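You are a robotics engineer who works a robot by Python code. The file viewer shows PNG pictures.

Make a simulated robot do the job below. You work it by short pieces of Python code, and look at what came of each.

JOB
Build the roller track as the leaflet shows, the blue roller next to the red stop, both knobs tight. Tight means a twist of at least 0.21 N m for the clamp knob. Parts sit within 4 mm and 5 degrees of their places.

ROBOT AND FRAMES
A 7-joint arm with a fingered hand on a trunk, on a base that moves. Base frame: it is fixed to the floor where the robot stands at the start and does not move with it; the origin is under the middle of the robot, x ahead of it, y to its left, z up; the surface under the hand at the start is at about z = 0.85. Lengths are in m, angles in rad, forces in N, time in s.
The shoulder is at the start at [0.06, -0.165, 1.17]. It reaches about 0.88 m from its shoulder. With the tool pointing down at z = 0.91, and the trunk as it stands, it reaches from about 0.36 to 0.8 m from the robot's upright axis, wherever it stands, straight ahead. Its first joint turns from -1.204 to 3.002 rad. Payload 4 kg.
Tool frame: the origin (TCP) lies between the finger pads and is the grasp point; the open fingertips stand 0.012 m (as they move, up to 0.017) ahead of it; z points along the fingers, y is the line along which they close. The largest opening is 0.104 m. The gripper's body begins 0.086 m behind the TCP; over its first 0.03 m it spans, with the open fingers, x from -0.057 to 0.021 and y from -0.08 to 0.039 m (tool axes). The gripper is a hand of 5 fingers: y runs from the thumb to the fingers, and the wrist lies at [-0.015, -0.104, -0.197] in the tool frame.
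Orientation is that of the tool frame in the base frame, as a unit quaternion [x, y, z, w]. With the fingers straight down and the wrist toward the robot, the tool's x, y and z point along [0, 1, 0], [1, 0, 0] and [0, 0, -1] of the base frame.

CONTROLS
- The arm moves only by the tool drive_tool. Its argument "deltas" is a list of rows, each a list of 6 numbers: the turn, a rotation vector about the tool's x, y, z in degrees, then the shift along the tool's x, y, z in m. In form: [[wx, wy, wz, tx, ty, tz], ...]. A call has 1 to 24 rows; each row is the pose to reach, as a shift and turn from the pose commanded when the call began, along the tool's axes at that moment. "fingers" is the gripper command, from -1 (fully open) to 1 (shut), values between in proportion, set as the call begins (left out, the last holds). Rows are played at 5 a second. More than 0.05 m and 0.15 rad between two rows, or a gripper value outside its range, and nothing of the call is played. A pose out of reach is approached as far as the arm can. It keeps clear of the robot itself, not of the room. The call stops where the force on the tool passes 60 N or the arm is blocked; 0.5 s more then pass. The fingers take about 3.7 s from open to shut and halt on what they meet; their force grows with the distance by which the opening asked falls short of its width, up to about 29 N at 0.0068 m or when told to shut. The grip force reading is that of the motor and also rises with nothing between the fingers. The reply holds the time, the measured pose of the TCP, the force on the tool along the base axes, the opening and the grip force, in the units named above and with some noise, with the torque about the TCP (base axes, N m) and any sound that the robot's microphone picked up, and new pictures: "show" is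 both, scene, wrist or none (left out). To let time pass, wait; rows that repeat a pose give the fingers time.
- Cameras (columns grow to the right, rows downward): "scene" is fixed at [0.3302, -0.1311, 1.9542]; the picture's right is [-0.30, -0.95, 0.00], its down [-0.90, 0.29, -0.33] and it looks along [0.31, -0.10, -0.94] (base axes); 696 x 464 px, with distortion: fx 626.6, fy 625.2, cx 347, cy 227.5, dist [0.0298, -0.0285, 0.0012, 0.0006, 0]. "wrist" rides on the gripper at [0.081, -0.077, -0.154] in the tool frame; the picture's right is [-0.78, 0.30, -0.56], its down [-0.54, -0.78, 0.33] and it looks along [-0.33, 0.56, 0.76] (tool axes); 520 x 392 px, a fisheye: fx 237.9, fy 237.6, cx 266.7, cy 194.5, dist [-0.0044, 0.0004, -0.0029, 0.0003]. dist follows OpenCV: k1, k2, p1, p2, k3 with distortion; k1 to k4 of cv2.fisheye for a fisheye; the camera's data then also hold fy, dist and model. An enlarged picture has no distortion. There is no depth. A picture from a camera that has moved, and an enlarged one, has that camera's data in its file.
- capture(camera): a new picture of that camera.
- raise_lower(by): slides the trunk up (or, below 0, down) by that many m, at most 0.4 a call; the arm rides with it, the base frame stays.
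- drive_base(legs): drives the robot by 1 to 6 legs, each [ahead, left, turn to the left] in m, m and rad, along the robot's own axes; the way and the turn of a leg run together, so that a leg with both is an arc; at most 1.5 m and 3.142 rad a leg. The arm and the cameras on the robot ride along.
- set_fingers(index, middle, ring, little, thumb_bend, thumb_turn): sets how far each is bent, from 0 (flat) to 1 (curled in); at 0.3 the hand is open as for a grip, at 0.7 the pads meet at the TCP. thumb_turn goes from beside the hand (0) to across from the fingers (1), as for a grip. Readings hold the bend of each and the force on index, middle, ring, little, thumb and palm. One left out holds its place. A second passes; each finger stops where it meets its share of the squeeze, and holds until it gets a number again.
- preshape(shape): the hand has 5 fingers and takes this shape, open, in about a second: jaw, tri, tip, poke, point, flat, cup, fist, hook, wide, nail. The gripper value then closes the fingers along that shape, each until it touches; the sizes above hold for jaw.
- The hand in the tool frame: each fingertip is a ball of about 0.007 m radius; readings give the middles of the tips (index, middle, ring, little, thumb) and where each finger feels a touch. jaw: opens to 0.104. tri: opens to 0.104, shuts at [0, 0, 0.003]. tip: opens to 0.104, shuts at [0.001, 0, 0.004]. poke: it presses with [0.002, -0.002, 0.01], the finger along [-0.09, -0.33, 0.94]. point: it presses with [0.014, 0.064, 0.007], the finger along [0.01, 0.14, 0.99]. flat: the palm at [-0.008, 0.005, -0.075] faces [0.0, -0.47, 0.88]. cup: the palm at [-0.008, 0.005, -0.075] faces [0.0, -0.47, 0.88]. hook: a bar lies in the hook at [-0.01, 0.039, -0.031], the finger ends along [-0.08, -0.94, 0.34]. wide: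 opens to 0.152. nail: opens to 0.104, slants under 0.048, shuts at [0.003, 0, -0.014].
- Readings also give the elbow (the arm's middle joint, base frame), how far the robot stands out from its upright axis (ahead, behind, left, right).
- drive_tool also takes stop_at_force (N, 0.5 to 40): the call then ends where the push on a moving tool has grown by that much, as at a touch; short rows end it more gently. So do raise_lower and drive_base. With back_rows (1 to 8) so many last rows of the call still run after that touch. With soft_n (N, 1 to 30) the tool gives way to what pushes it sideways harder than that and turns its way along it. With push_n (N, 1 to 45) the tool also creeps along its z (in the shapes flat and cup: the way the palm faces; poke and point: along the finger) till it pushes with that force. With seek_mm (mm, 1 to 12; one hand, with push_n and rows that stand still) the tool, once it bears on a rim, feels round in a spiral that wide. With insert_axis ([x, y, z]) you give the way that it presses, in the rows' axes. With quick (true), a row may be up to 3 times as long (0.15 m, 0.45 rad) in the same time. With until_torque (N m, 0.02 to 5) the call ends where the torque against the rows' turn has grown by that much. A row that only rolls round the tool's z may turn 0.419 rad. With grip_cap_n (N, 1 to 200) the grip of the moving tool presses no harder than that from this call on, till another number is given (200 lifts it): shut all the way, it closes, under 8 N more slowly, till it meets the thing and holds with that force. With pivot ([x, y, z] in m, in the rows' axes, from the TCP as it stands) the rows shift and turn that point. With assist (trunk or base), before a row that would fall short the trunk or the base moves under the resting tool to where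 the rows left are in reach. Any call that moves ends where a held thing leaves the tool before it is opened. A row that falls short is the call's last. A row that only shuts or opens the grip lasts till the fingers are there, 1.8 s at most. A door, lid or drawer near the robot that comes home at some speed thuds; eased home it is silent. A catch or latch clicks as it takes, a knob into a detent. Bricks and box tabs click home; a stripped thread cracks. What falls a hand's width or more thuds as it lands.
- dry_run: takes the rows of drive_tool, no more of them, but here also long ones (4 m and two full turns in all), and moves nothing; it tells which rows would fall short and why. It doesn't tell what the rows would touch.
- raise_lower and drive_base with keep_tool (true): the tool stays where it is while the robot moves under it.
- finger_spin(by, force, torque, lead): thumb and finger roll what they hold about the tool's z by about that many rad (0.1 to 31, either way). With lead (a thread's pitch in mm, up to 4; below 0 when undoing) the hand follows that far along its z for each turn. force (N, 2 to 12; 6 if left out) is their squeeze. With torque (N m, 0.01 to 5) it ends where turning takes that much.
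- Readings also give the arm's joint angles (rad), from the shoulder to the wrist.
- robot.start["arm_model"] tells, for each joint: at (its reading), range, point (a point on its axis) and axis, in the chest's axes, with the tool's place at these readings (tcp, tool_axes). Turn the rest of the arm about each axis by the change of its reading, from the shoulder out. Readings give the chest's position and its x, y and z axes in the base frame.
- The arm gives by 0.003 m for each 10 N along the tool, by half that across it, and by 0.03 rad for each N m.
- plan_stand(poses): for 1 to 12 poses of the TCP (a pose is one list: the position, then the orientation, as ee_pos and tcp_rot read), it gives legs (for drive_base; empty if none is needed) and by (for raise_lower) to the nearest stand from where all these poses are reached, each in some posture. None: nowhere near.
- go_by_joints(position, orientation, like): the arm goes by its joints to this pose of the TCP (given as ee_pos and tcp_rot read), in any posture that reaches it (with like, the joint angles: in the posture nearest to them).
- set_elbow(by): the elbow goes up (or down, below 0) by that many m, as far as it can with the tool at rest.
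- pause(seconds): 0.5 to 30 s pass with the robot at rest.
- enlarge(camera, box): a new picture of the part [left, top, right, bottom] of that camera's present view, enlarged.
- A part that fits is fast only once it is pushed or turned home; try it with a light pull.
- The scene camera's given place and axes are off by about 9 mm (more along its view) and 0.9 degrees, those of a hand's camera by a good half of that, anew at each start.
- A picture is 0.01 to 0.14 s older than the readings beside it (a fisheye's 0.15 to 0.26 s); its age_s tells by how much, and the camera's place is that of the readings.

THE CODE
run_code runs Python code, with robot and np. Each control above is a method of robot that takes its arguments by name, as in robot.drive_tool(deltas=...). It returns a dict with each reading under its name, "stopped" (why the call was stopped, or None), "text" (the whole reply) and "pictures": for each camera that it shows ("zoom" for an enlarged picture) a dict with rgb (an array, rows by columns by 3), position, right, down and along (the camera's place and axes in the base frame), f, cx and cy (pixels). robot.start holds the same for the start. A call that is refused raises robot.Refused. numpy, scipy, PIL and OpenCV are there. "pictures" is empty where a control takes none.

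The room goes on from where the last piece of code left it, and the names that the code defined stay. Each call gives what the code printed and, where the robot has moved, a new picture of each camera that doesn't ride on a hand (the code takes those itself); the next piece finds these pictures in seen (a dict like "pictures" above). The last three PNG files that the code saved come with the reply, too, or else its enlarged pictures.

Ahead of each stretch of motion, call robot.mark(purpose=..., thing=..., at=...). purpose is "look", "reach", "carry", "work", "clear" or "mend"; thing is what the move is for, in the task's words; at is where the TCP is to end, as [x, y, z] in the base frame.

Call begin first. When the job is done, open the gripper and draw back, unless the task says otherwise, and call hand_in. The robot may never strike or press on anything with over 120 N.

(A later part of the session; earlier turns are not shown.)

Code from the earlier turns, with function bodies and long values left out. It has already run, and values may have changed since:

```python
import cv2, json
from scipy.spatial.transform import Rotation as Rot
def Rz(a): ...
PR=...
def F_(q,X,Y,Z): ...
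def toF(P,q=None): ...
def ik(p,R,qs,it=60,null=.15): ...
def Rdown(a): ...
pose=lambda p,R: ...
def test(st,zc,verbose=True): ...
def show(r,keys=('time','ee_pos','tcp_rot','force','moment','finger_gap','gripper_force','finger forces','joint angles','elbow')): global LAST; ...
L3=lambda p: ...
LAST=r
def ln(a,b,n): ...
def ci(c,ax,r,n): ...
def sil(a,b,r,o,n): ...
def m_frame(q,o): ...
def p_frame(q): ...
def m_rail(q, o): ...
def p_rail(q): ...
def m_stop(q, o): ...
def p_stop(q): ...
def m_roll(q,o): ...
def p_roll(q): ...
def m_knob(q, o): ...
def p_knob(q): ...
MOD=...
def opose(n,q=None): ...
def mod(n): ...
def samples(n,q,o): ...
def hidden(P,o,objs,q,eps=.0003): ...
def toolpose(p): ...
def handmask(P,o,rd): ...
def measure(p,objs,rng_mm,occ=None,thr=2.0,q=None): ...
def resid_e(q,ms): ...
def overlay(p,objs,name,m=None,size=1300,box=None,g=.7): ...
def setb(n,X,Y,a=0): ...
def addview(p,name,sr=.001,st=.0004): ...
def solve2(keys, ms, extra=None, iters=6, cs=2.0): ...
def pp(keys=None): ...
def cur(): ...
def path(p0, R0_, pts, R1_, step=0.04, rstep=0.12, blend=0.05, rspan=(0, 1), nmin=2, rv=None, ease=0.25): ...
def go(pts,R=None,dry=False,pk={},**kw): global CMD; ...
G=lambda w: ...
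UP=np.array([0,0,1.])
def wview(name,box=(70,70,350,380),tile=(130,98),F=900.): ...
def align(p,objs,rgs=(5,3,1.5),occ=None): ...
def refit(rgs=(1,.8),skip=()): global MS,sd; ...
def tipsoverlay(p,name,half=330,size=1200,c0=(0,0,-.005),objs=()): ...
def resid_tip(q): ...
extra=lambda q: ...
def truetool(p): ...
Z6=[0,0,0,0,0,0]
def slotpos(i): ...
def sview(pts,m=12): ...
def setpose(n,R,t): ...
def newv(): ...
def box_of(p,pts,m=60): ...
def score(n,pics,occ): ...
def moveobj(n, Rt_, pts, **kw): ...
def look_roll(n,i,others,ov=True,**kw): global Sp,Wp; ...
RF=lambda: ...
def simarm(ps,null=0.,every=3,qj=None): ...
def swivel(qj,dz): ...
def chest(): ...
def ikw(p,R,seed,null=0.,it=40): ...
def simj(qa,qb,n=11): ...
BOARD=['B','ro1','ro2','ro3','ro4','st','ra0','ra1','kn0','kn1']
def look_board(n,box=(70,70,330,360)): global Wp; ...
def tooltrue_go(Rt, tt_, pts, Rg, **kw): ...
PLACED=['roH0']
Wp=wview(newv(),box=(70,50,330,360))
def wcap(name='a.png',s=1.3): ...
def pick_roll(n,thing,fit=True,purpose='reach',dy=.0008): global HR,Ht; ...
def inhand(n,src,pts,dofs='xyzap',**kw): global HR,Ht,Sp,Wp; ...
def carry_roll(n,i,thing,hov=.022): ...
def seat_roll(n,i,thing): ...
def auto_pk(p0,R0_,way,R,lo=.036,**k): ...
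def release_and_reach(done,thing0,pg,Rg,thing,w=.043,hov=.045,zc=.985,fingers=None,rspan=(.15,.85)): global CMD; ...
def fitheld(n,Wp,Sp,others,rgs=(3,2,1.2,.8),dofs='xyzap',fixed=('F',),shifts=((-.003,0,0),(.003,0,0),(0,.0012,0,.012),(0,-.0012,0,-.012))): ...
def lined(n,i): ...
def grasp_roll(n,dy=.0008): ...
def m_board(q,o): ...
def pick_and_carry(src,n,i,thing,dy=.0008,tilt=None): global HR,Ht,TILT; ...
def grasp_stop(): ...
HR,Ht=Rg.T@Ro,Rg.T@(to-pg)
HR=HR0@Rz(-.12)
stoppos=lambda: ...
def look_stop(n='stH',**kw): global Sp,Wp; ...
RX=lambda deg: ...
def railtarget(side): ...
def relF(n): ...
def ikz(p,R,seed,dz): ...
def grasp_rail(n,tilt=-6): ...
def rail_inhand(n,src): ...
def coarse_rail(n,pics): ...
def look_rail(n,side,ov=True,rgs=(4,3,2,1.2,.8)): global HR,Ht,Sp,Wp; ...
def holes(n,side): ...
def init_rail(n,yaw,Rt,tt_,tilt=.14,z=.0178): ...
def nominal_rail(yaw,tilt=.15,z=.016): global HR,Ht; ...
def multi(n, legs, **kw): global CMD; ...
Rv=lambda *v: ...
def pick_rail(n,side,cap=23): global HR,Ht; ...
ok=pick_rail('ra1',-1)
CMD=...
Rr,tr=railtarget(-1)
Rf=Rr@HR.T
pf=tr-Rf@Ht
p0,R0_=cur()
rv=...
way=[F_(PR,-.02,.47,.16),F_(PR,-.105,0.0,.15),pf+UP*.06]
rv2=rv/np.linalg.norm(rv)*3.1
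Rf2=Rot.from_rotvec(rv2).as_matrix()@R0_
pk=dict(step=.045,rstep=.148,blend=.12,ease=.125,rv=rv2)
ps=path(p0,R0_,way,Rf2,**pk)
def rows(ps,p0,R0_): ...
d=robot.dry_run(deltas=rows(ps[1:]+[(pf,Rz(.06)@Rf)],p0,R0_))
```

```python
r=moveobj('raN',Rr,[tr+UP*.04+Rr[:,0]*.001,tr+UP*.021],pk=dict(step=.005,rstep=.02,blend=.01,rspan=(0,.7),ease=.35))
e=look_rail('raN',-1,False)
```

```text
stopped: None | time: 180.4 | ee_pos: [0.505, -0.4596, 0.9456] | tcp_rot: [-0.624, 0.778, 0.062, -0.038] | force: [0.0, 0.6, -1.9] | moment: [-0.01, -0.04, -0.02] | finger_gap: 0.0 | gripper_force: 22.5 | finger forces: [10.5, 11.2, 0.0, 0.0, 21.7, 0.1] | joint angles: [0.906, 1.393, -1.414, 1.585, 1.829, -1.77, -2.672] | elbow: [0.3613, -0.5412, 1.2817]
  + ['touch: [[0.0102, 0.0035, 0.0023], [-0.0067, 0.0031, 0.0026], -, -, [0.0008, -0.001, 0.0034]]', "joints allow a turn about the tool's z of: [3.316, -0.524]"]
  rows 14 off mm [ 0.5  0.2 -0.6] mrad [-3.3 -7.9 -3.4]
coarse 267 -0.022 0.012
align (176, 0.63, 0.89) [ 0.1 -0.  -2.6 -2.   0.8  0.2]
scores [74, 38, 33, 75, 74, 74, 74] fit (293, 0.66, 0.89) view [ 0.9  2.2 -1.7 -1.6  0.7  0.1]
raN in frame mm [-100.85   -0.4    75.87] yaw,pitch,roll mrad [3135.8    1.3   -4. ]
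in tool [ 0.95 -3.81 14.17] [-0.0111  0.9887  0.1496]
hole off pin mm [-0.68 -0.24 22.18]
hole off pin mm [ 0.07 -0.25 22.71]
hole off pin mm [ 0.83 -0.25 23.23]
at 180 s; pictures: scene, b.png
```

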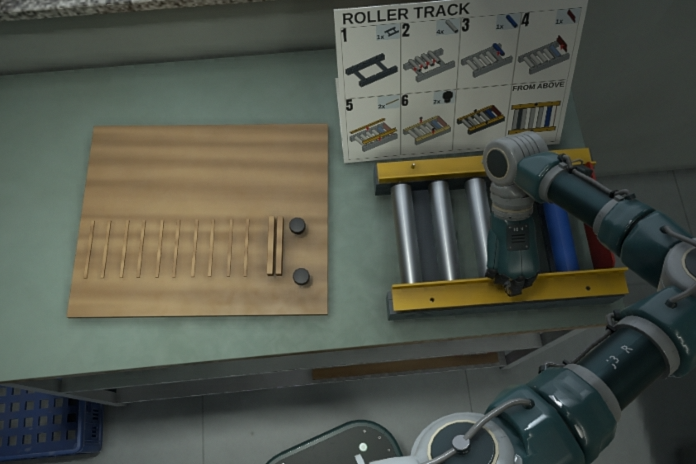

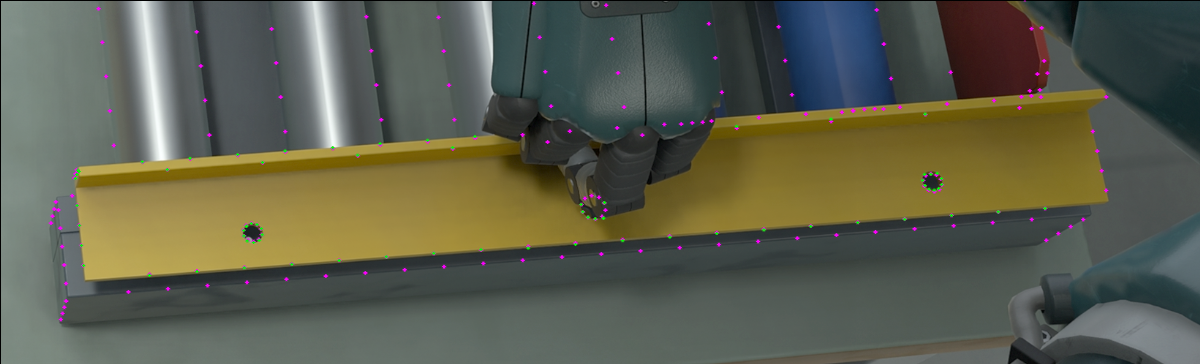

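```python
r=multi('raN',[(Rr@Rz(-.001),tr+UP*.017,3),(Rr@Rz(-.001),tr+UP*.0008,5)],stop_at_force=4)
e=look_rail('raN',-1)
```

```text
stopped: stopped in row 7: the force on the tool changed by as much as was asked; the commanded pose now lies on the row's line, as far along as the tool got | time: 182.3 | ee_pos: [0.5048, -0.4594, 0.9354] | tcp_rot: [-0.627, 0.775, 0.063, -0.04] | force: [2.0, 0.1, 0.2] | moment: [-0.02, 0.03, 0.0] | finger_gap: 0.0 | gripper_force: 22.7 | finger forces: [10.6, 11.5, 0.0, 0.1, 23.1, 0.0] | joint angles: [0.89, 1.377, -1.415, 1.571, 1.817, -1.756, -2.684] | elbow: [0.3655, -0.5398, 1.2779]
  + ['touch: [[0.0109, 0.0033, 0.0027], [-0.0065, 0.0012, 0.0026], -, -, [0.0015, -0.002, 0.0025]]', "joints allow a turn about the tool's z of: [3.316, -0.524]", "stopped in row 7: the force on the tool changed by as much as was asked; the commanded pose now lies on the row's line, as far along as the tool got"]
coarse 301 -0.088 0.06
align (168, 0.65, 0.87) [ 3.7  0.1 -1.5 -1.   0.  -1.2]
scores [85, 50, 21, 85, 85, 61, 84] fit (286, 0.6, 0.9) view [ 3.1  0.4 -0.9 -0.9  0.1 -1.1]
raN in frame mm [-101.69   -0.55   64.53] yaw,pitch,roll mrad [3069.5 -197.2   13.7]
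in tool [ 1.27 -2.28 14.78] [-0.0903  0.9948 -0.0481]
hole off pin mm [-9.38  1.66 18.25]
hole off pin mm [-0.19  1.32 16.49]
hole off pin mm [ 9.    0.98 14.72]
at 182 s; pictures: scene, b.png, a.png
```

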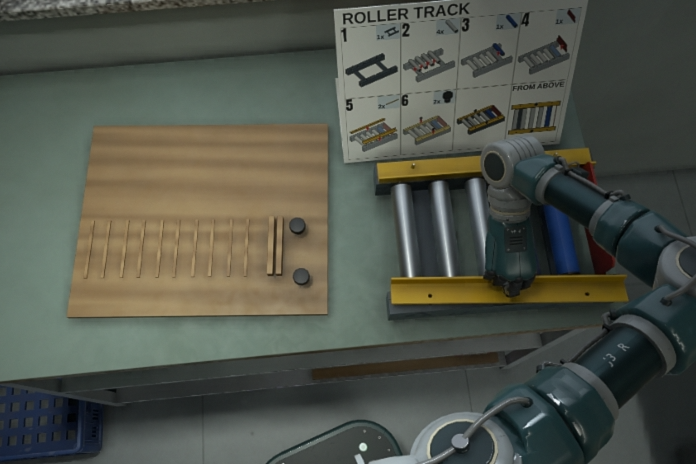

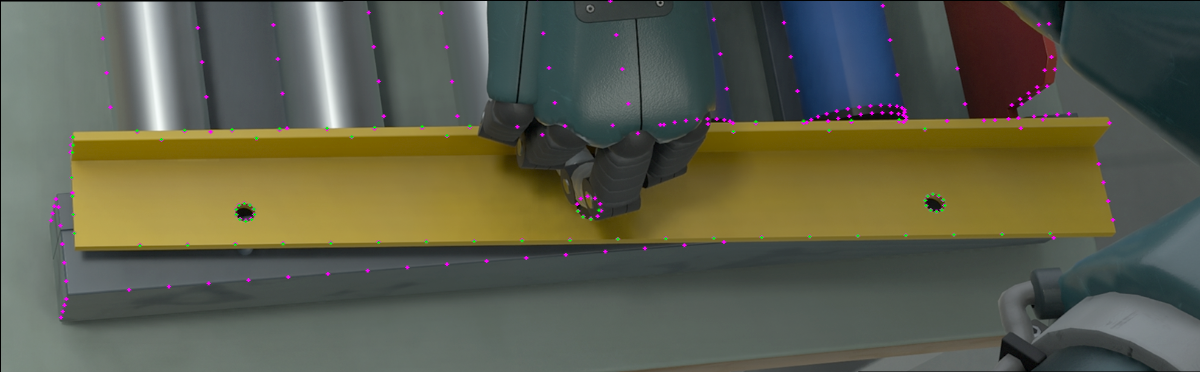

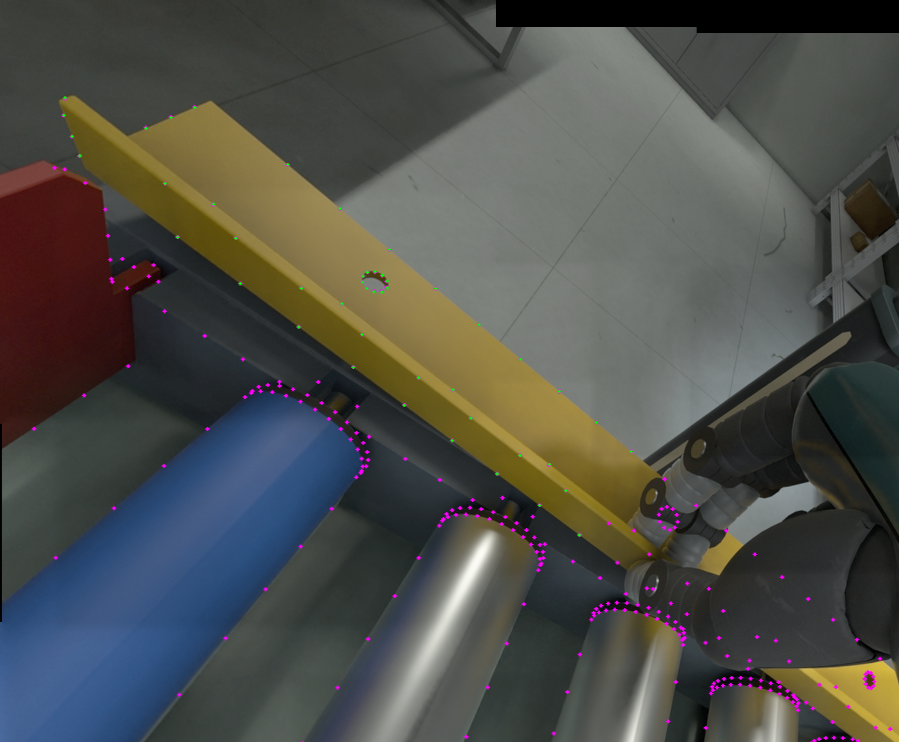

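```python
print(LAST['fingertips'],LAST['bend'])
robot.mark(purpose='mend',thing='yellow rail',at=L3(pf))
p0,R0_=cur();r=go([p0+UP*.009],Rz(.04)@R0_,pk=dict(nmin=7,ease=.45));print(r['fingertips'])
nominal_rail(-.07,.1,.0145);e=look_rail('raN',-1,False)
```

```text
[[0.0101, 0.007, 0.0028], [-0.0077, 0.0057, 0.0027], [-0.0243, -0.0036, -0.0647], [-0.0374, -0.0051, -0.0694], [0.0023, -0.0073, 0.0038]] [0.7, 0.71, 1.0, 1.0, 0.7, 1.0]
stopped: None | time: 183.8 | ee_pos: [0.5039, -0.4597, 0.9452] | tcp_rot: [-0.642, 0.763, 0.062, -0.042] | force: [0.0, 0.4, -3.2] | moment: [0.04, -0.07, -0.02] | finger_gap: 0.0 | gripper_force: 23.6 | finger forces: [10.2, 12.1, 0.1, 0.0, 22.7, 0.0] | joint angles: [0.902, 1.381, -1.408, 1.593, 1.799, -1.787, -2.69] | elbow: [0.3649, -0.5407, 1.2793]
  + ['touch: [[0.0108, 0.0022, 0.0033], [-0.0054, 0.0015, 0.0027], -, -, [0.002, -0.0017, 0.003]]', "joints allow a turn about the tool's z of: [3.316, -0.349]"]
  rows 7 off mm [-0.9 -0.3  0.8] mrad [-1.4  0.9 -1.4]
[[0.0101, 0.007, 0.0028], [-0.0068, 0.0044, 0.0033], [-0.0243, -0.0036, -0.0647], [-0.0374, -0.0051, -0.0694], [0.0023, -0.0073, 0.0038]]
coarse 309 -0.028 0.012
align (179, 0.55, 0.91) [-1.   3.7 -6.9 -0.7 -0.1 -0.8]
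scores [74, 44, 20, 71, 76, 76, 73] fit (298, 0.63, 0.89) view [-0.6  3.1 -5.6 -0.8 -0.1 -0.8]
raN in frame mm [-100.85   -0.69   73.08] yaw,pitch,roll mrad [3093.3 -132.2    6.3]
in tool [ 1.05 -3.29 14.38] [-0.0991  0.9949  0.0207]
hole off pin mm [-5.89  0.71 24.19]
hole off pin mm [ 0.33  0.56 23.37]
hole off pin mm [ 6.55  0.41 22.56]
at 184 s; pictures: scene, b.png
```

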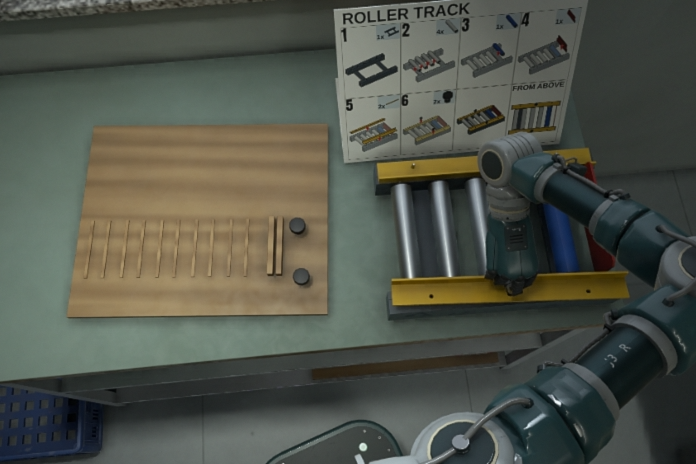

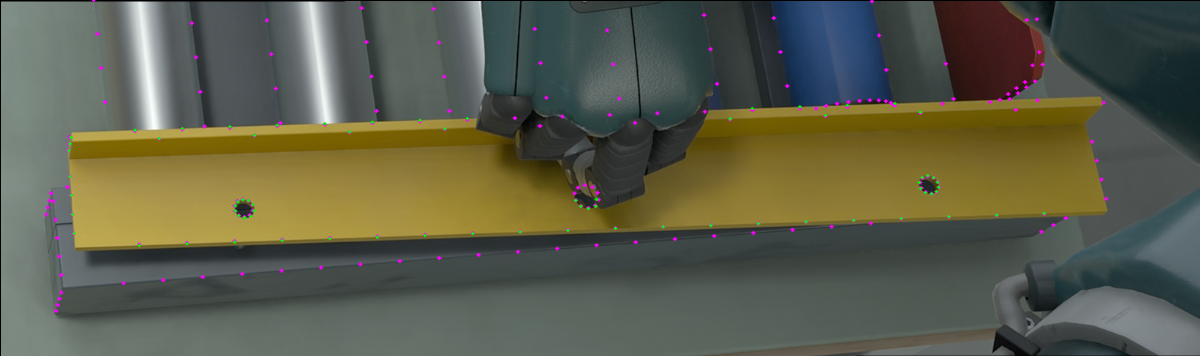

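```python
def railpose(h_,pitch=0,yaw=0,roll=0,dx=0,dy=0):
    R=Rr@Rz(yaw)@Rv(roll,pitch,0);return R,tr+Rr@[PR['rhx']+dx,dy,h_]-R@[PR['rhx'],0,0]
r=multi('raN',[(*railpose(.019,-.025),9)]);print(r['fingertips'])
e=look_rail('raN',-1,False)
```

```text
stopped: None | time: 186.0 | ee_pos: [0.504, -0.4576, 0.9433] | tcp_rot: [-0.663, 0.748, 0.02, -0.011] | force: [0.8, -0.9, -2.5] | moment: [0.0, -0.04, 0.0] | finger_gap: 0.0 | gripper_force: 22.9 | finger forces: [9.6, 12.6, 0.1, 0.0, 21.9, 0.1] | joint angles: [0.892, 1.44, -1.403, 1.707, 1.735, -1.693, -2.683] | elbow: [0.3495, -0.5468, 1.2919]
  + ['touch: [[0.0099, 0.0046, 0.0029], [-0.0049, 0.0012, 0.0026], -, -, [0.0011, -0.0019, 0.0042]]', "joints allow a turn about the tool's z of: [3.142, -0.524]"]
[[0.0095, 0.008, 0.0044], [-0.0056, 0.0069, 0.005], [-0.0243, -0.0036, -0.0647], [-0.0374, -0.0051, -0.0694], [0.0018, -0.0057, 0.0034]]
coarse 250 0.038 0.048
align (202, 0.77, 0.81) [ 2.2  3.4 -1.9 -0.9 -1.6  0.8]
scores [66, 35, 20, 68, 68, 68, 68] fit (320, 0.78, 0.85) view [ 1.6  3.1 -1.5 -0.9 -1.5  0.9]
raN in frame mm [-100.34   -0.13   73.02] yaw,pitch,roll mrad [3159.1  101.1   16.6]
in tool [ 1.01 -4.08 14.25] [-0.0819  0.9857  0.1472]
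hole off pin mm [ 2.9  -0.56 19.43]
hole off pin mm [ 0.73 -0.6  17.28]
hole off pin mm [-1.44 -0.64 15.12]
at 186 s; pictures: scene, b.png
```

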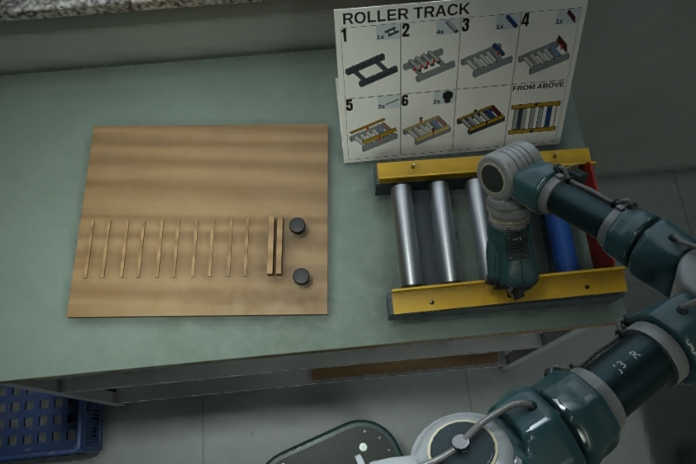

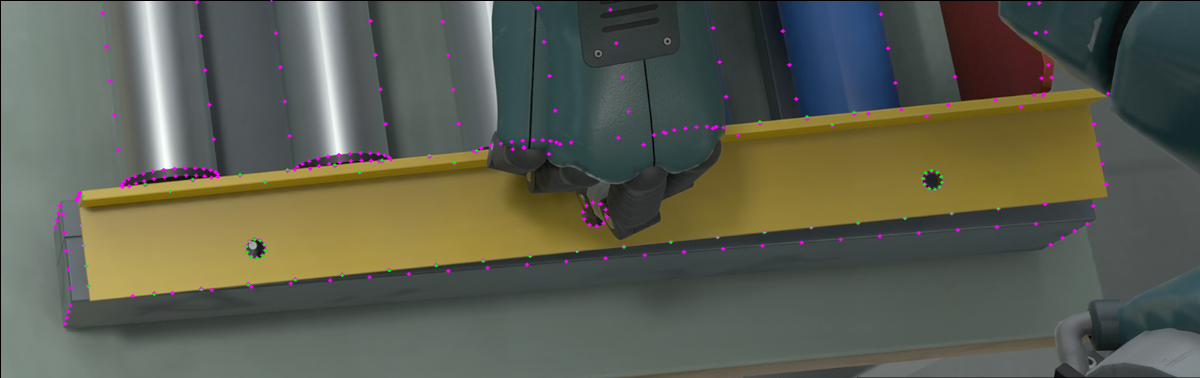

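```python
r=multi('raN',[(*railpose(.0155,.03,.0,.0166,dx=.0004),8)]);print(r['fingertips'])
e=look_rail('raN',-1,False)
```

```text
stopped: None | time: 188.0 | ee_pos: [0.5028, -0.4571, 0.9394] | tcp_rot: [-0.654, 0.755, 0.048, -0.028] | force: [0.8, 0.1, -1.9] | moment: [-0.02, -0.01, -0.02] | finger_gap: 0.0 | gripper_force: 22.9 | finger forces: [11.7, 10.2, 0.0, 0.0, 23.0, 0.0] | joint angles: [0.887, 1.4, -1.403, 1.635, 1.77, -1.744, -2.698] | elbow: [0.3572, -0.5417, 1.2814]
  + ['touch: [[0.0099, 0.0036, 0.0031], [-0.0082, 0.0018, 0.0031], -, -, [0.0003, -0.0009, 0.0042]]', "joints allow a turn about the tool's z of: [3.316, -0.349]"]
[[0.0105, 0.009, 0.0034], [-0.009, 0.0072, 0.0044], [-0.0243, -0.0036, -0.0647], [-0.0374, -0.0051, -0.0694], [0.0012, -0.0062, 0.0025]]
coarse 284 -0.004 0.024
align (179, 0.56, 0.85) [-0.5  0.5  5.8  0.3  1.3 -0.6]
scores [52, 42, 21, 50, 51, 53, 51] fit (287, 0.8, 0.81) view [-0.6  0.2  4.5  0.3  1.3 -0.6]
raN in frame mm [-101.08   -0.18   67.25] yaw,pitch,roll mrad [3135.6   30.     5.2]
in tool [ 2.12 -3.61 15.8 ] [-0.0927  0.9857  0.1408]
hole off pin mm [-0.93 -0.02 14.01]
hole off pin mm [-0.14 -0.03 13.34]
hole off pin mm [ 0.65 -0.03 12.67]
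at 188 s; pictures: scene, b.png
```

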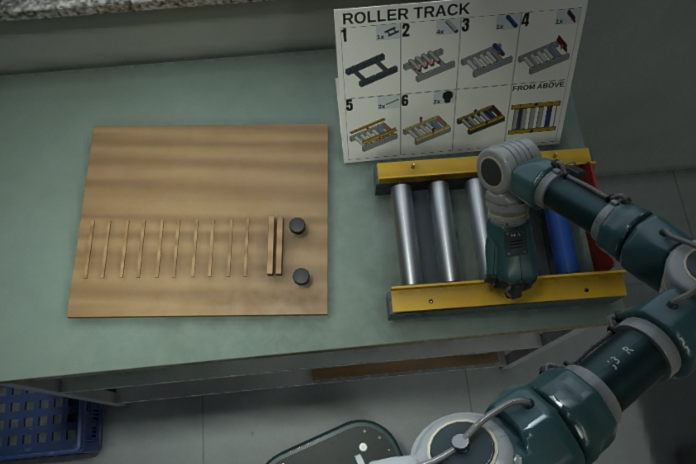

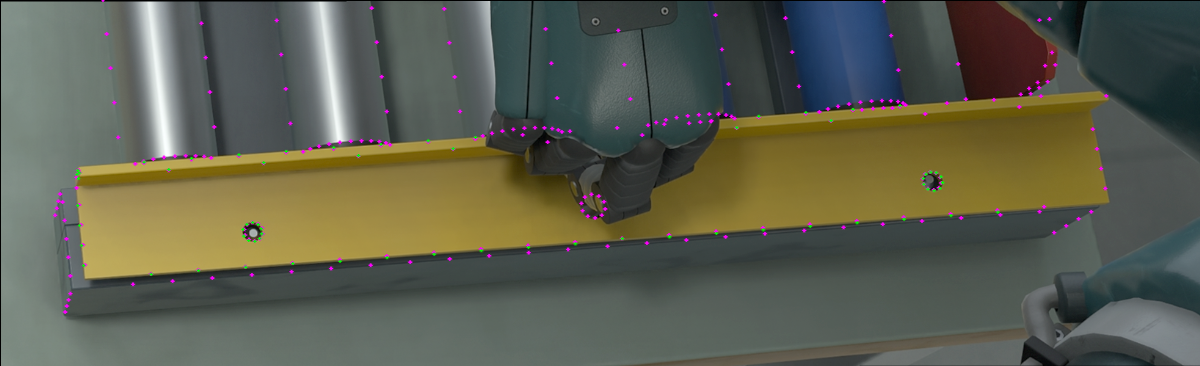

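```python
robot.mark(purpose='carry',thing='yellow rail',at=L3(pf))
r=multi('raN',[(*railpose(.0005,.0,-.003,0),6)],stop_at_force=5);print(r['fingertips'])
e=look_rail('raN',-1,False)
```

```text
stopped: None | time: 189.4 | ee_pos: [0.5037, -0.4586, 0.9265] | tcp_rot: [-0.653, 0.754, 0.061, -0.035] | force: [1.0, -0.5, -2.4] | moment: [0.01, -0.02, -0.04] | finger_gap: 0.0 | gripper_force: 22.7 | finger forces: [10.0, 13.4, 0.1, 0.0, 23.6, 0.0] | joint angles: [0.869, 1.363, -1.412, 1.581, 1.772, -1.745, -2.726] | elbow: [0.3651, -0.5375, 1.2732]
  + ['touch: [[0.0105, 0.0032, 0.0023], [-0.0051, 0.0019, 0.0029], -, -, [-0.0001, -0.0008, 0.0036]]', "joints allow a turn about the tool's z of: [3.316, -0.349]"]
[[0.0087, 0.0079, 0.0035], [-0.006, 0.0055, 0.0041], [-0.0243, -0.0036, -0.0647], [-0.0374, -0.0051, -0.0694], [0.0012, -0.0062, 0.0025]]
coarse 275 -0.004 0.012
align (158, 0.62, 0.86) [ 3.4  0.7 -0.6 -0.3  0.6  1.5]
scores [69, 44, 25, 70, 69, 69, 69] fit (272, 0.69, 0.85) view [ 3.2  1.  -0.  -0.2  0.6  1.5]
raN in frame mm [-101.43    0.47   56.77] yaw,pitch,roll mrad [3143.5   35.4   -5.7]
in tool [ 1.27 -4.32 14.8 ] [-0.0801  0.9813  0.1749]
hole off pin mm [-0.23  0.43  1.98]
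hole off pin mm [-0.49  0.43  2.73]
hole off pin mm [-0.75  0.43  3.47]
at 189 s; pictures: scene, b.png
```

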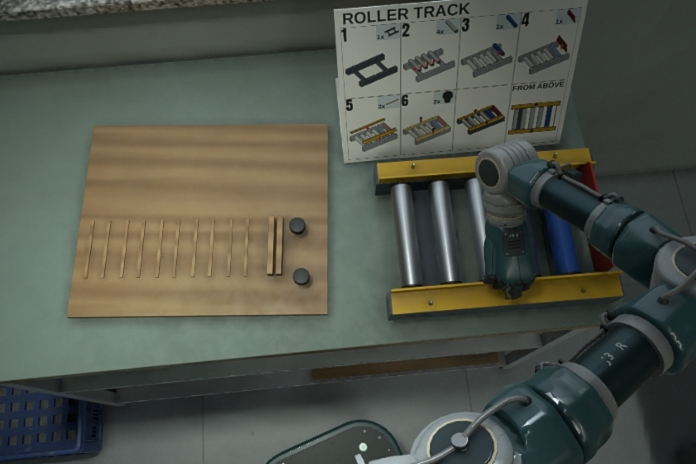

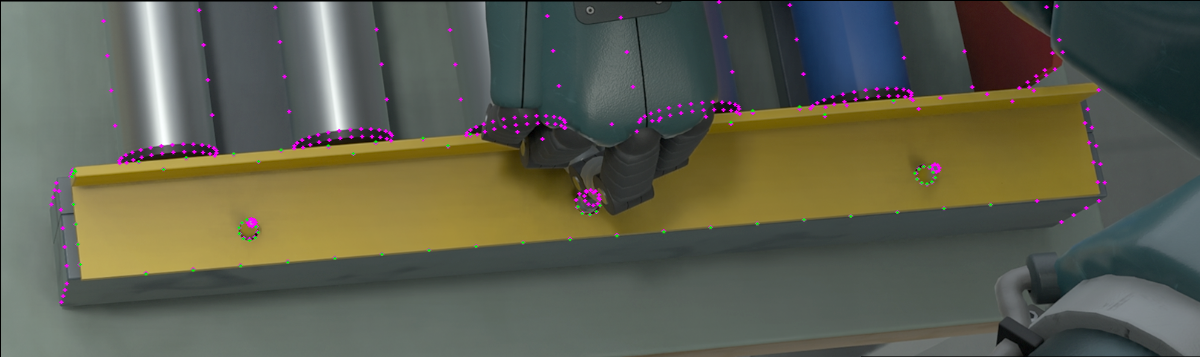

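```python
r=go([CMD[0]-UP*.002],pk=dict(nmin=2),stop_at_force=4)
p0,R0_=CMD or cur()
robot.mark(purpose='clear',thing='yellow rail',at=L3(p0+UP*.05))
r=show(robot.drive_tool(deltas=[Z6],fingers=G(.014)),('force','finger_gap','finger forces'))
def grasp_knob(n,yaw):
    return opose(n)[1]+UP*(.025+.0035),Rdown(yaw)
if r['finger_gap']>.009:
    PLACED.append('raN');setpose('raN',Rr,tr)
    r=go([p0+UP*.05],pk=dict(step=.02))
    r=show(robot.preshape(shape='tip'),('force','finger_gap','fingertips'))
    pg,Rg=grasp_knob('kn1',PR['ba']+np.pi/2+.1);way=[np.r_[pg[:2],.985],pg+UP*.035]
    pk,ps=auto_pk(*CMD,way,Rg,blend=.05,rspan=(0,.88),ease=.2);d=robot.dry_run(deltas=rows(ps[1:]+[(pg,Rg)],*CMD));print(len(ps),d['text'].split('\n')[0])
    if d['text'].startswith('every row'):
        robot.mark(purpose='reach',thing='clamp knob',at=L3(pg))
        r=go(way,Rg,pk=pk,fingers=G(.040));print(r['fingertips'])
        Rt,tt_=look_board('kn1',box=(110,90,370,385));R,t=opose('kn1')
        overlay(Wp,BOARD,'a.png',size=700,box=box_of(Wp,[t+[x,y,z] for x in(-.04,.04) for y in(-.04,.04) for z in(0,.06)]))
        Sp=sview([tr+Rr@[x,y,0] for x in(-.01,.05) for y in(-.2,.2)]);overlay(Sp,['F']+PLACED,'b.png',size=1200)
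```

```text
stopped: None | time: 190.3 | ee_pos: [0.5033, -0.4585, 0.9245] | tcp_rot: [-0.653, 0.754, 0.061, -0.035] | force: [1.3, -1.9, -2.0] | moment: [0.01, -0.01, -0.02] | finger_gap: 0.0 | gripper_force: 23.2 | finger forces: [10.9, 10.1, 0.0, 0.0, 22.2, 0.0] | joint angles: [0.867, 1.36, -1.414, 1.578, 1.77, -1.742, -2.726] | elbow: [0.3651, -0.5375, 1.2732]
  + ['touch: [[0.0101, 0.0039, 0.0031], [-0.0091, 0.0017, 0.0038], -, -, [-0.0002, -0.0016, 0.0045]]', "joints allow a turn about the tool's z of: [3.316, -0.349]"]
  rows 2 off mm [-0.6 -0.2  0.9] mrad [ 0.2 -3.4 -6.6]
stopped: None | force: [-1.9, -1.2, 2.3] | finger_gap: 0.0185 | finger forces: [0.0, 0.0, 0.0, 0.0, 3.0, 0.1]
  + ['mean force: [0.03, -1.48, 1.08]', 'touch: [-, -, -, -, [-0.0051, -0.0172, 0.0111]]', "joints allow a turn about the tool's z of: [3.316, -0.349]"]
stopped: None | time: 193.1 | ee_pos: [0.504, -0.457, 0.9726] | tcp_rot: [-0.654, 0.753, 0.061, -0.035] | force: [-0.6, 0.2, 0.0] | moment: [0.0, 0.0, 0.02] | finger_gap: 0.0144 | gripper_force: 0.1 | finger forces: [0.0, 0.0, 0.0, 0.1, 0.0, 0.1] | joint angles: [0.916, 1.429, -1.358, 1.667, 1.806, -1.838, -2.683] | elbow: [0.3537, -0.5452, 1.2902]
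  + ["joints allow a turn about the tool's z of: [3.491, -0.349]"]
  rows 4 off mm [ 0.1  1.3 -1. ] mrad [ 0.4 -3.4 -3.8]
stopped: None | force: [0.2, 0.2, -0.1] | finger_gap: 0.0979 | fingertips: [[0.0013, 0.0581, 0.0025], [-0.0094, -0.0023, -0.045], [-0.025, -0.0074, -0.0554], [-0.0355, -0.0085, -0.0614], [-0.0003, -0.0579, 0.0013]]
19 every row is in reach
stopped: None | time: 198.8 | ee_pos: [0.6267, -0.1293, 0.9277] | tcp_rot: [0.101, 0.995, 0.002, -0.002] | force: [0.5, -0.6, -0.4] | moment: [0.0, 0.03, 0.0] | finger_gap: 0.04 | gripper_force: 0.1 | finger forces: [0.1, 0.0, 0.1, 0.1, 0.0, 0.0] | joint angles: [0.922, 1.042, -1.419, 1.93, 1.433, -0.71, -0.522] | elbow: [0.4427, -0.4889, 1.2179]
  + ["joints allow a turn about the tool's z of: [2.094, -2.967]"]
  rows 19 off mm [1.2 1.  0.7] mrad [ 4.4  3.6 -2.9]
[[-0.0004, 0.0265, 0.0045], [-0.0092, -0.005, -0.0468], [-0.025, -0.0074, -0.0554], [-0.0377, -0.0094, -0.0612], [0.0004, -0.0283, 0.0024]]
align (83, 0.17, 1.0) [-7.7 -2.5 -1.6  1.3  2.6  0.9]
kn1 in tool [ 0.3 -3.  65. ] [-0.995  -0.1004 -0.0009] true-read [-0.1  2.2  0.8]
at 199 s; pictures: scene, a.png, b.png
```

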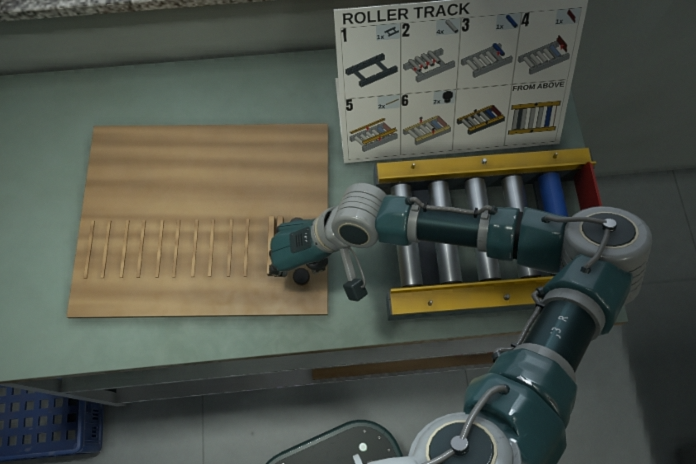

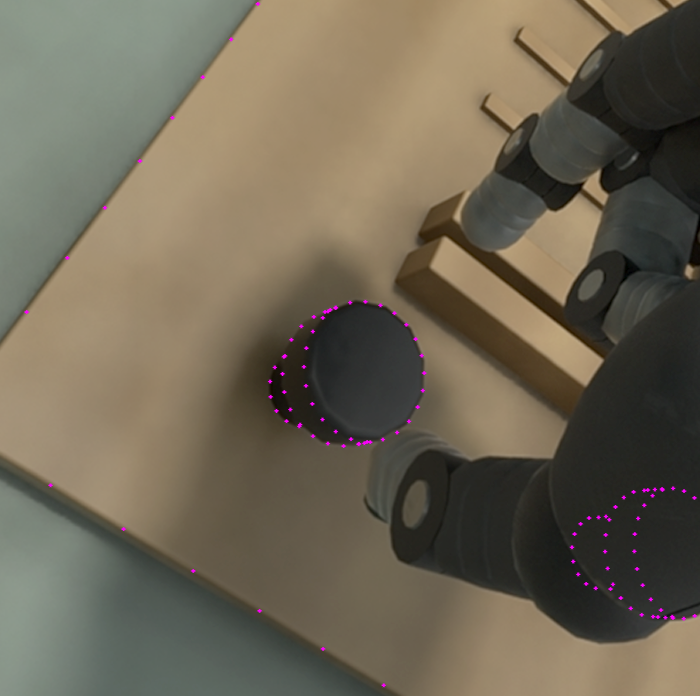

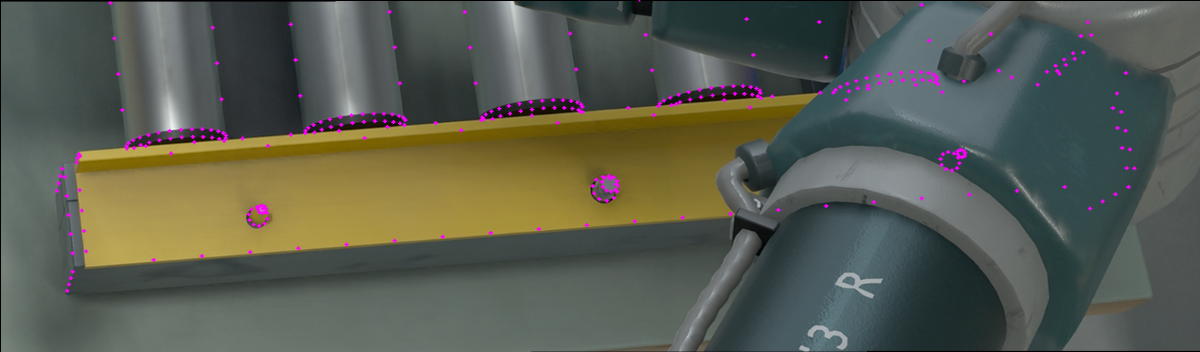

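```python
def pick_knob(n,yaw,side):
    global HR,Ht
    Rt,tt_=truetool(Wp);Ro,to=opose(n);Rg=Rdown(yaw);pg=to+UP*.028+Rg[:,1]*.0008
    robot.mark(purpose='reach',thing='clamp knob',at=L3(pg))
    r=tooltrue_go(Rt,tt_,[pg+UP*.02,pg],Rg,pk=dict(step=.008,blend=.01,rspan=(0,.5)),stop_at_force=5)
    if r['stopped']: return False
    Rt,tt_=look_board(n,box=(110,90,370,385));HR,Ht=Rt.T@Ro,Rt.T@(to-tt_)
    overlay(Wp,BOARD,'a.png',size=600,box=box_of(Wp,[to+[x,y,z] for x in(-.03,.03) for y in(-.03,.03) for z in(0,.04)]))
    if np.linalg.norm(Ht-[0,-.0008,.028])>.0028: return False
    r=show(robot.drive_tool(deltas=[Z6],fingers=1,grip_cap_n=9));print(r['fingertips'])
    return r['gripper_force']>5 and r['finger_gap']>.02
ok=pick_knob('kn1',PR['ba']+np.pi/2+.1,-1);print(ok)
```

```text
stopped: None | time: 200.8 | ee_pos: [0.6248, -0.1319, 0.889] | tcp_rot: [0.101, 0.995, 0.002, -0.002] | force: [0.0, -0.3, 0.5] | moment: [-0.02, 0.0, -0.03] | finger_gap: 0.04 | gripper_force: 0.0 | finger forces: [0.0, 0.0, 0.0, 0.0, 0.0, 0.0] | joint angles: [0.86, 1.011, -1.436, 1.855, 1.426, -0.653, -0.585] | elbow: [0.4437, -0.4785, 1.2012]
  + ["joints allow a turn about the tool's z of: [2.269, -2.967]"]
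  rows 7 off mm [ 0.2  0.8 -1.1] mrad [ 0.7  5.6 -7.7]
align (65, 0.18, 0.94) [ 8.1 -1.7 -0.6  1.4 -1.1  0.6]
kn1 in tool [-0.4  0.6 28.4] [-0.9947 -0.1024 -0.006 ] true-read [0.3 0.8 2.9]
stopped: None | time: 202.3 | ee_pos: [0.6247, -0.1318, 0.8891] | tcp_rot: [0.101, 0.995, 0.002, -0.002] | force: [0.8, 0.1, 0.3] | moment: [0.0, 0.0, -0.03] | finger_gap: 0.0274 | gripper_force: 9.0 | finger forces: [7.8, 0.0, 0.0, 0.1, 8.0, 0.0] | joint angles: [0.862, 1.011, -1.436, 1.857, 1.426, -0.653, -0.585] | elbow: [0.4437, -0.4785, 1.2012]
  + ['mean force: [0.18, 0.07, -0.11]', 'touch: [[-0.0008, 0.0147, 0.0043], -, -, -, [-0.0006, -0.0155, 0.0032]]', "joints allow a turn about the tool's z of: [2.269, -2.967]"]
[[0.0009, 0.0187, 0.0039], [-0.0082, -0.0037, -0.0529], [-0.0249, -0.0083, -0.062], [-0.0364, -0.0074, -0.0656], [0.0004, -0.0199, 0.0022]]
True
at 202 s; pictures: scene, a.png
```

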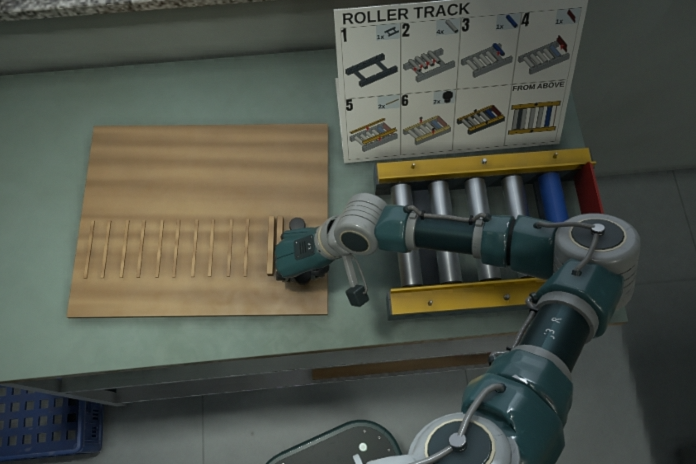

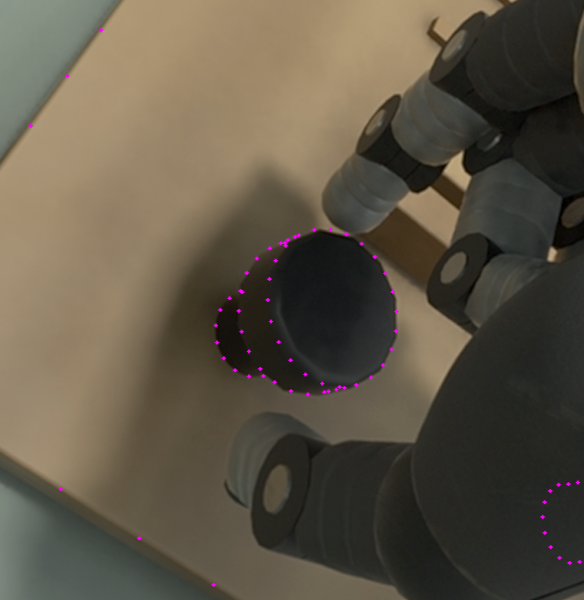

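```python
stud=lambda side: F_(PR,side*PR['wp'],0,PR['H']+PR['hs'])
_hm=handmask
def handmask(P,o,rd):
    if rd.get('shape')!='tip' or o[2]>1.7: return _hm(P,o,rd)
    R=Rot.from_quat(rd['tcp_rot']).as_matrix();t=np.array(rd['ee_pos']);tips=np.array(rd['fingertips'])
    caps=[(tips[0]+[0,.012,-.008],[0,.045,-.05],.011),(tips[4],tips[4]+[0,-.012,-.018],.010),(tips[4]+[0,-.012,-.018],[-.005,-.04,-.06],.012),([-.005,-.04,-.055],[-.01,-.03,-.1],.022),([-.012,.02,-.03],[-.04,.02,-.03],.016),([-.015,.015,-.08],[-.015,-.104,-.197],.04),([-.015,-.07,-.16],[-.015,-.104,-.197],.065)]
    D=P-o;D/=np.linalg.norm(D,axis=1)[:,None];hid=np.zeros(len(P),bool)
    for a,b,r in caps:
        a=R@np.array(a)+t;b=R@np.array(b)+t
        for s in np.linspace(0,1,14):
            c=a+s*(b-a)-o;hid|=(np.linalg.norm(np.cross(D,c),axis=1)<r)&(D@c>0)
    return hid
def m_knob(q,o):
    return [ci((0,0,q['kh']-.001),2,q['kR'],48)]+sil((0,0,q['kh1']+.002),(0,0,q['kh']-.002),q['kR'],o,6)+sil((0,0,.001),(0,0,q['kh1']-.002),q['kr'],o,8)+[ci((0,0,0),2,q['kr'],32),ci((0,0,q['kh1']+.001),2,q['kR'],48)]
MOD['kn']=(m_knob,p_knob)
def look_knob(n,side,init=True,dofs='xyzpr'):
    global Wp,Sp,HR,Ht
    Wp=wview(newv(),box=(110,90,370,385));s_=stud(side);Sp=sview([s_+[0,0,.02]])
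    if init: p,R=cur();setpose(n,R@HR,p+R@Ht)
    align(Wp,['F']+PLACED,(4,3,2,1),['F',n]+PLACED);Rt,tt_=truetool(Wp)
    if init: setpose(n,Rt@HR,tt_+Rt@Ht)
    ms=fitheld(n,Wp,None,['F']+PLACED,dofs=dofs,fixed=['F']+PLACED,shifts=((.002,0,0),(-.002,0,0),(0,.002,0),(0,-.002,0)),rgs=(3,2,1.2,.8))
    R,t=opose(n);Rt,tt_=truetool(Wp);HR,Ht=Rt.T@R,Rt.T@(t-tt_)
    print('knob bottom off stud top mm',np.round((toF(t)-toF(s_))*1e3,2),'head',np.round((toF(t+R[:,2]*.025)-toF(s_))*1e3,2),'axis',np.round(RF().T@R[:,2],3),'TCP',np.round((toF(tt_)-toF(s_))*1e3,2))
    bx=box_of(Wp,[s_+[x,y,z] for x in(-.03,.03) for y in(-.03,.03) for z in(-.005,.04)],20)
    overlay(Wp,['F',n]+PLACED,'a.png',size=750,box=bx,g=.5);overlay(Sp,['F',n]+PLACED,'b.png',size=700,box=box_of(Sp,[s_+[0,0,.02]],170))
def carry_knob(src,n,side):
    BOARD.remove(src);Rf=Rdown(PR['fa']+np.pi/2+.1);pf=stud(side)-Rf@Ht;p0,R0_=CMD
    way=[np.r_[p0[:2],.99],np.r_[pf[:2],.99],pf+UP*.008]
    pk,ps=auto_pk(p0,R0_,way,Rf,lo=.032,blend=.04,rspan=(.1,.85),ease=.25);d=robot.dry_run(deltas=rows(ps[1:]+[(pf-UP*.008,Rf)],p0,R0_));print(len(ps),d['text'].split('\n')[0])
    if d['text'].startswith('every row'):
        robot.mark(purpose='carry',thing='clamp knob',at=L3(pf));r=go(way,Rf,pk=pk);print(r['fingertips'])
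        if r['stopped'] is None: look_knob(n,side)
        else: wcap()
Ht=np.array([-.0004,-.0006,.028]);carry_knob('kn1','knN',-1)
```

```text
20 every row is in reach
stopped: None | time: 206.8 | ee_pos: [0.4778, -0.4497, 0.9576] | tcp_rot: [0.066, 0.998, 0.0, -0.001] | force: [-0.2, 0.3, -0.2] | moment: [0.0, 0.02, -0.01] | finger_gap: 0.0264 | gripper_force: 8.7 | finger forces: [7.5, 0.0, 0.0, 0.0, 7.5, 0.0] | joint angles: [0.915, 1.841, -1.651, 1.841, 2.407, -0.876, -1.92] | elbow: [0.2389, -0.5553, 1.3729]
  + ['touch: [[-0.0003, 0.014, 0.0043], -, -, -, [-0.001, -0.0148, 0.0036]]', "joints allow a turn about the tool's z of: [1.745, -2.269]"]
  rows 20 off mm [ 0.   1.  -0.4] mrad [ 0.1  2.  -3.4]
[[-0.0005, 0.0185, 0.004], [-0.0075, -0.0018, -0.0594], [-0.0245, -0.0053, -0.0658], [-0.0374, -0.0069, -0.0711], [0.0004, -0.0199, 0.0022]]
align (143, 1.22, 0.85) [ 3.6 -4.3  0.9  0.4 -0.6  0.2]
scores [47, 49, 47, 47, 47] fit (217, 1.11, 0.85) view [ 1.8 -2.1  0.2  0.7  0.   0.8]
knN in frame mm [-126.9     2.63   74.62] yaw,pitch,roll mrad [-5.6 58.8 15.8]
in tool [-0.8  -0.1  27.39] [-0.9932 -0.1011  0.0583]
knob bottom off stud top mm [-0.03  2.63  9.31] head [ 1.44  2.23 34.26] axis [ 0.059 -0.016  0.998] TCP [-0.82  2.66 36.7 ]
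at 207 s; pictures: scene, a.png, b.png
```

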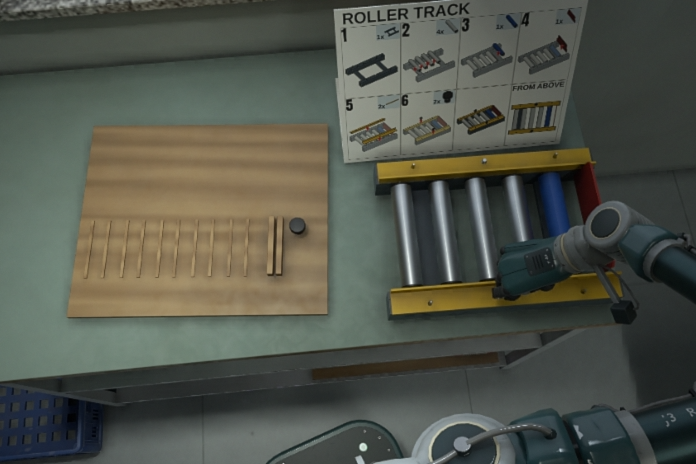

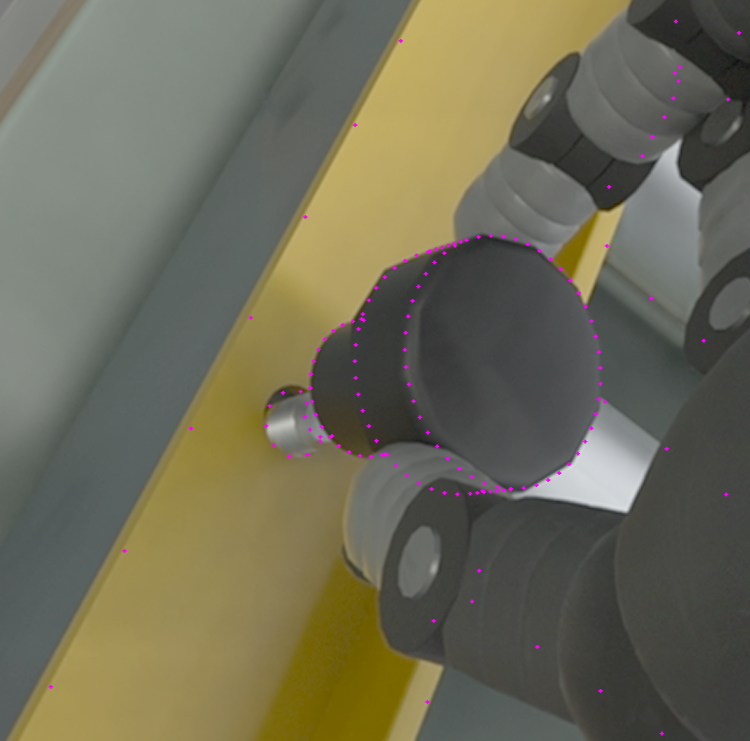

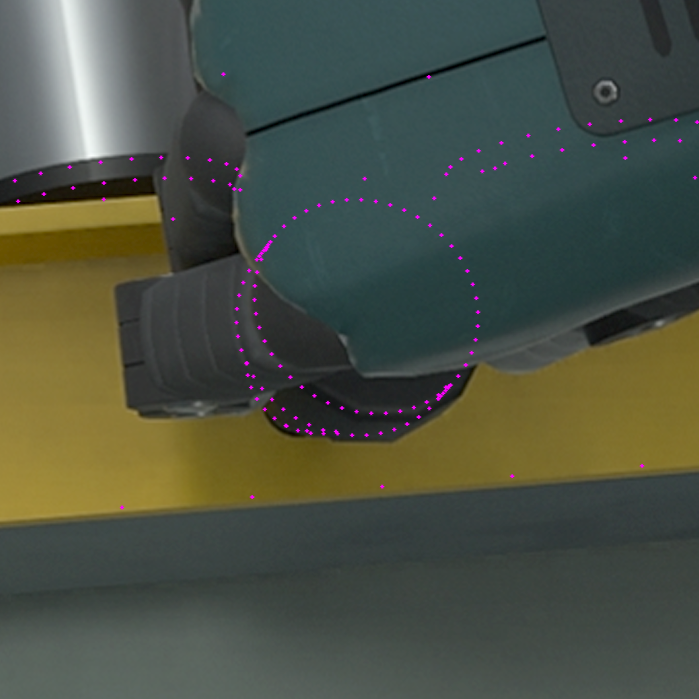

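```python
def refine_knob(n,side,rail):
    global HR,Ht
    s_=stud(side);oth=['F']+[p for p in PLACED if p!=rail]
    fitheld(rail,Wp,Sp,oth+[n],dofs='xya',fixed=oth,shifts=(),rgs=(1,.8))
    Sq={k:v for k,v in Sp.items() if k not in('rd','fl')};im=Sq['rgb'].astype(int)
    teal=cv2.dilate(cv2.morphologyEx(((im[...,1]>im[...,0]*1.25+3)&(im[...,2]>im[...,0]*1.25+3)).astype(np.uint8),cv2.MORPH_OPEN,np.ones((5,5))),np.ones((9,9)))>0
    Sq['rgb']=np.where(teal[...,None],0,Sq['rgb']).astype(np.uint8)
    for dofs in('xyzpr','xyz'):
        PR[n+'_p']=PR[n+'_r']=0
        fitheld(n,Wp,Sq,['F']+PLACED,dofs=dofs,fixed=['F']+PLACED,shifts=((.001,0,0),(-.001,0,0)),rgs=(1.5,1.2,.8))
        R,t=opose(n);Rt,tt_=truetool(Wp);HR,Ht=Rt.T@R,Rt.T@(t-tt_)
        print('knob bottom off stud top mm',np.round((toF(t)-toF(s_))*1e3,2),'axis',np.round(RF().T@R[:,2],3),'TCP',np.round((toF(tt_)-toF(s_))*1e3,2))
    bx=box_of(Wp,[s_+[x,y,z] for x in(-.02,.02) for y in(-.02,.02) for z in(-.005,.04)],20)
    overlay(Wp,['F',n]+PLACED,'a.png',size=600,box=bx,g=.5);overlay(Sp,['F',n]+PLACED,'b.png',size=500,box=box_of(Sp,[s_+[0,0,.02]],120))
refine_knob('knN',-1,'raN')
```

```text
scores [41] fit (161, 0.75, 0.83) view [ 1.5 -2.  -0.4  0.2  0.4  1.2]
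raN in frame mm [-101.52    0.72   53.13] yaw,pitch,roll mrad [3140.6    0.     0. ]
in tool [-26.36  -4.59  49.26] [0.9953 0.0965 0.0005]
scores [86, 84, 84] fit (275, 0.77, 0.86) view [ 0.8 -2.8 -0.5  0.   0.5  1.2]
knN in frame mm [-127.68    2.64   75.88] yaw,pitch,roll mrad [-5.6 32.5 40.8]
in tool [-0.58 -0.22 26.58] [-0.9944 -0.1002  0.0329]
knob bottom off stud top mm [-0.81  2.64 10.56] axis [ 0.032 -0.041  0.999] TCP [-1.42  2.83 37.14]
scores [68, 70, 69] fit (266, 0.86, 0.82) view [ 1.3 -2.5 -0.3  0.1  0.3  1.2]
knN in frame mm [-126.89    1.42   76.22] yaw,pitch,roll mrad [-5.6  0.   0. ]
in tool [-1.18 -1.46 26.22] [-0.9949 -0.1012 -0.0001]
knob bottom off stud top mm [-0.02  1.42 10.9 ] axis [0. 0. 1.] TCP [-1.33  2.77 37.13]
at 207 s; pictures: a.png, b.png
```

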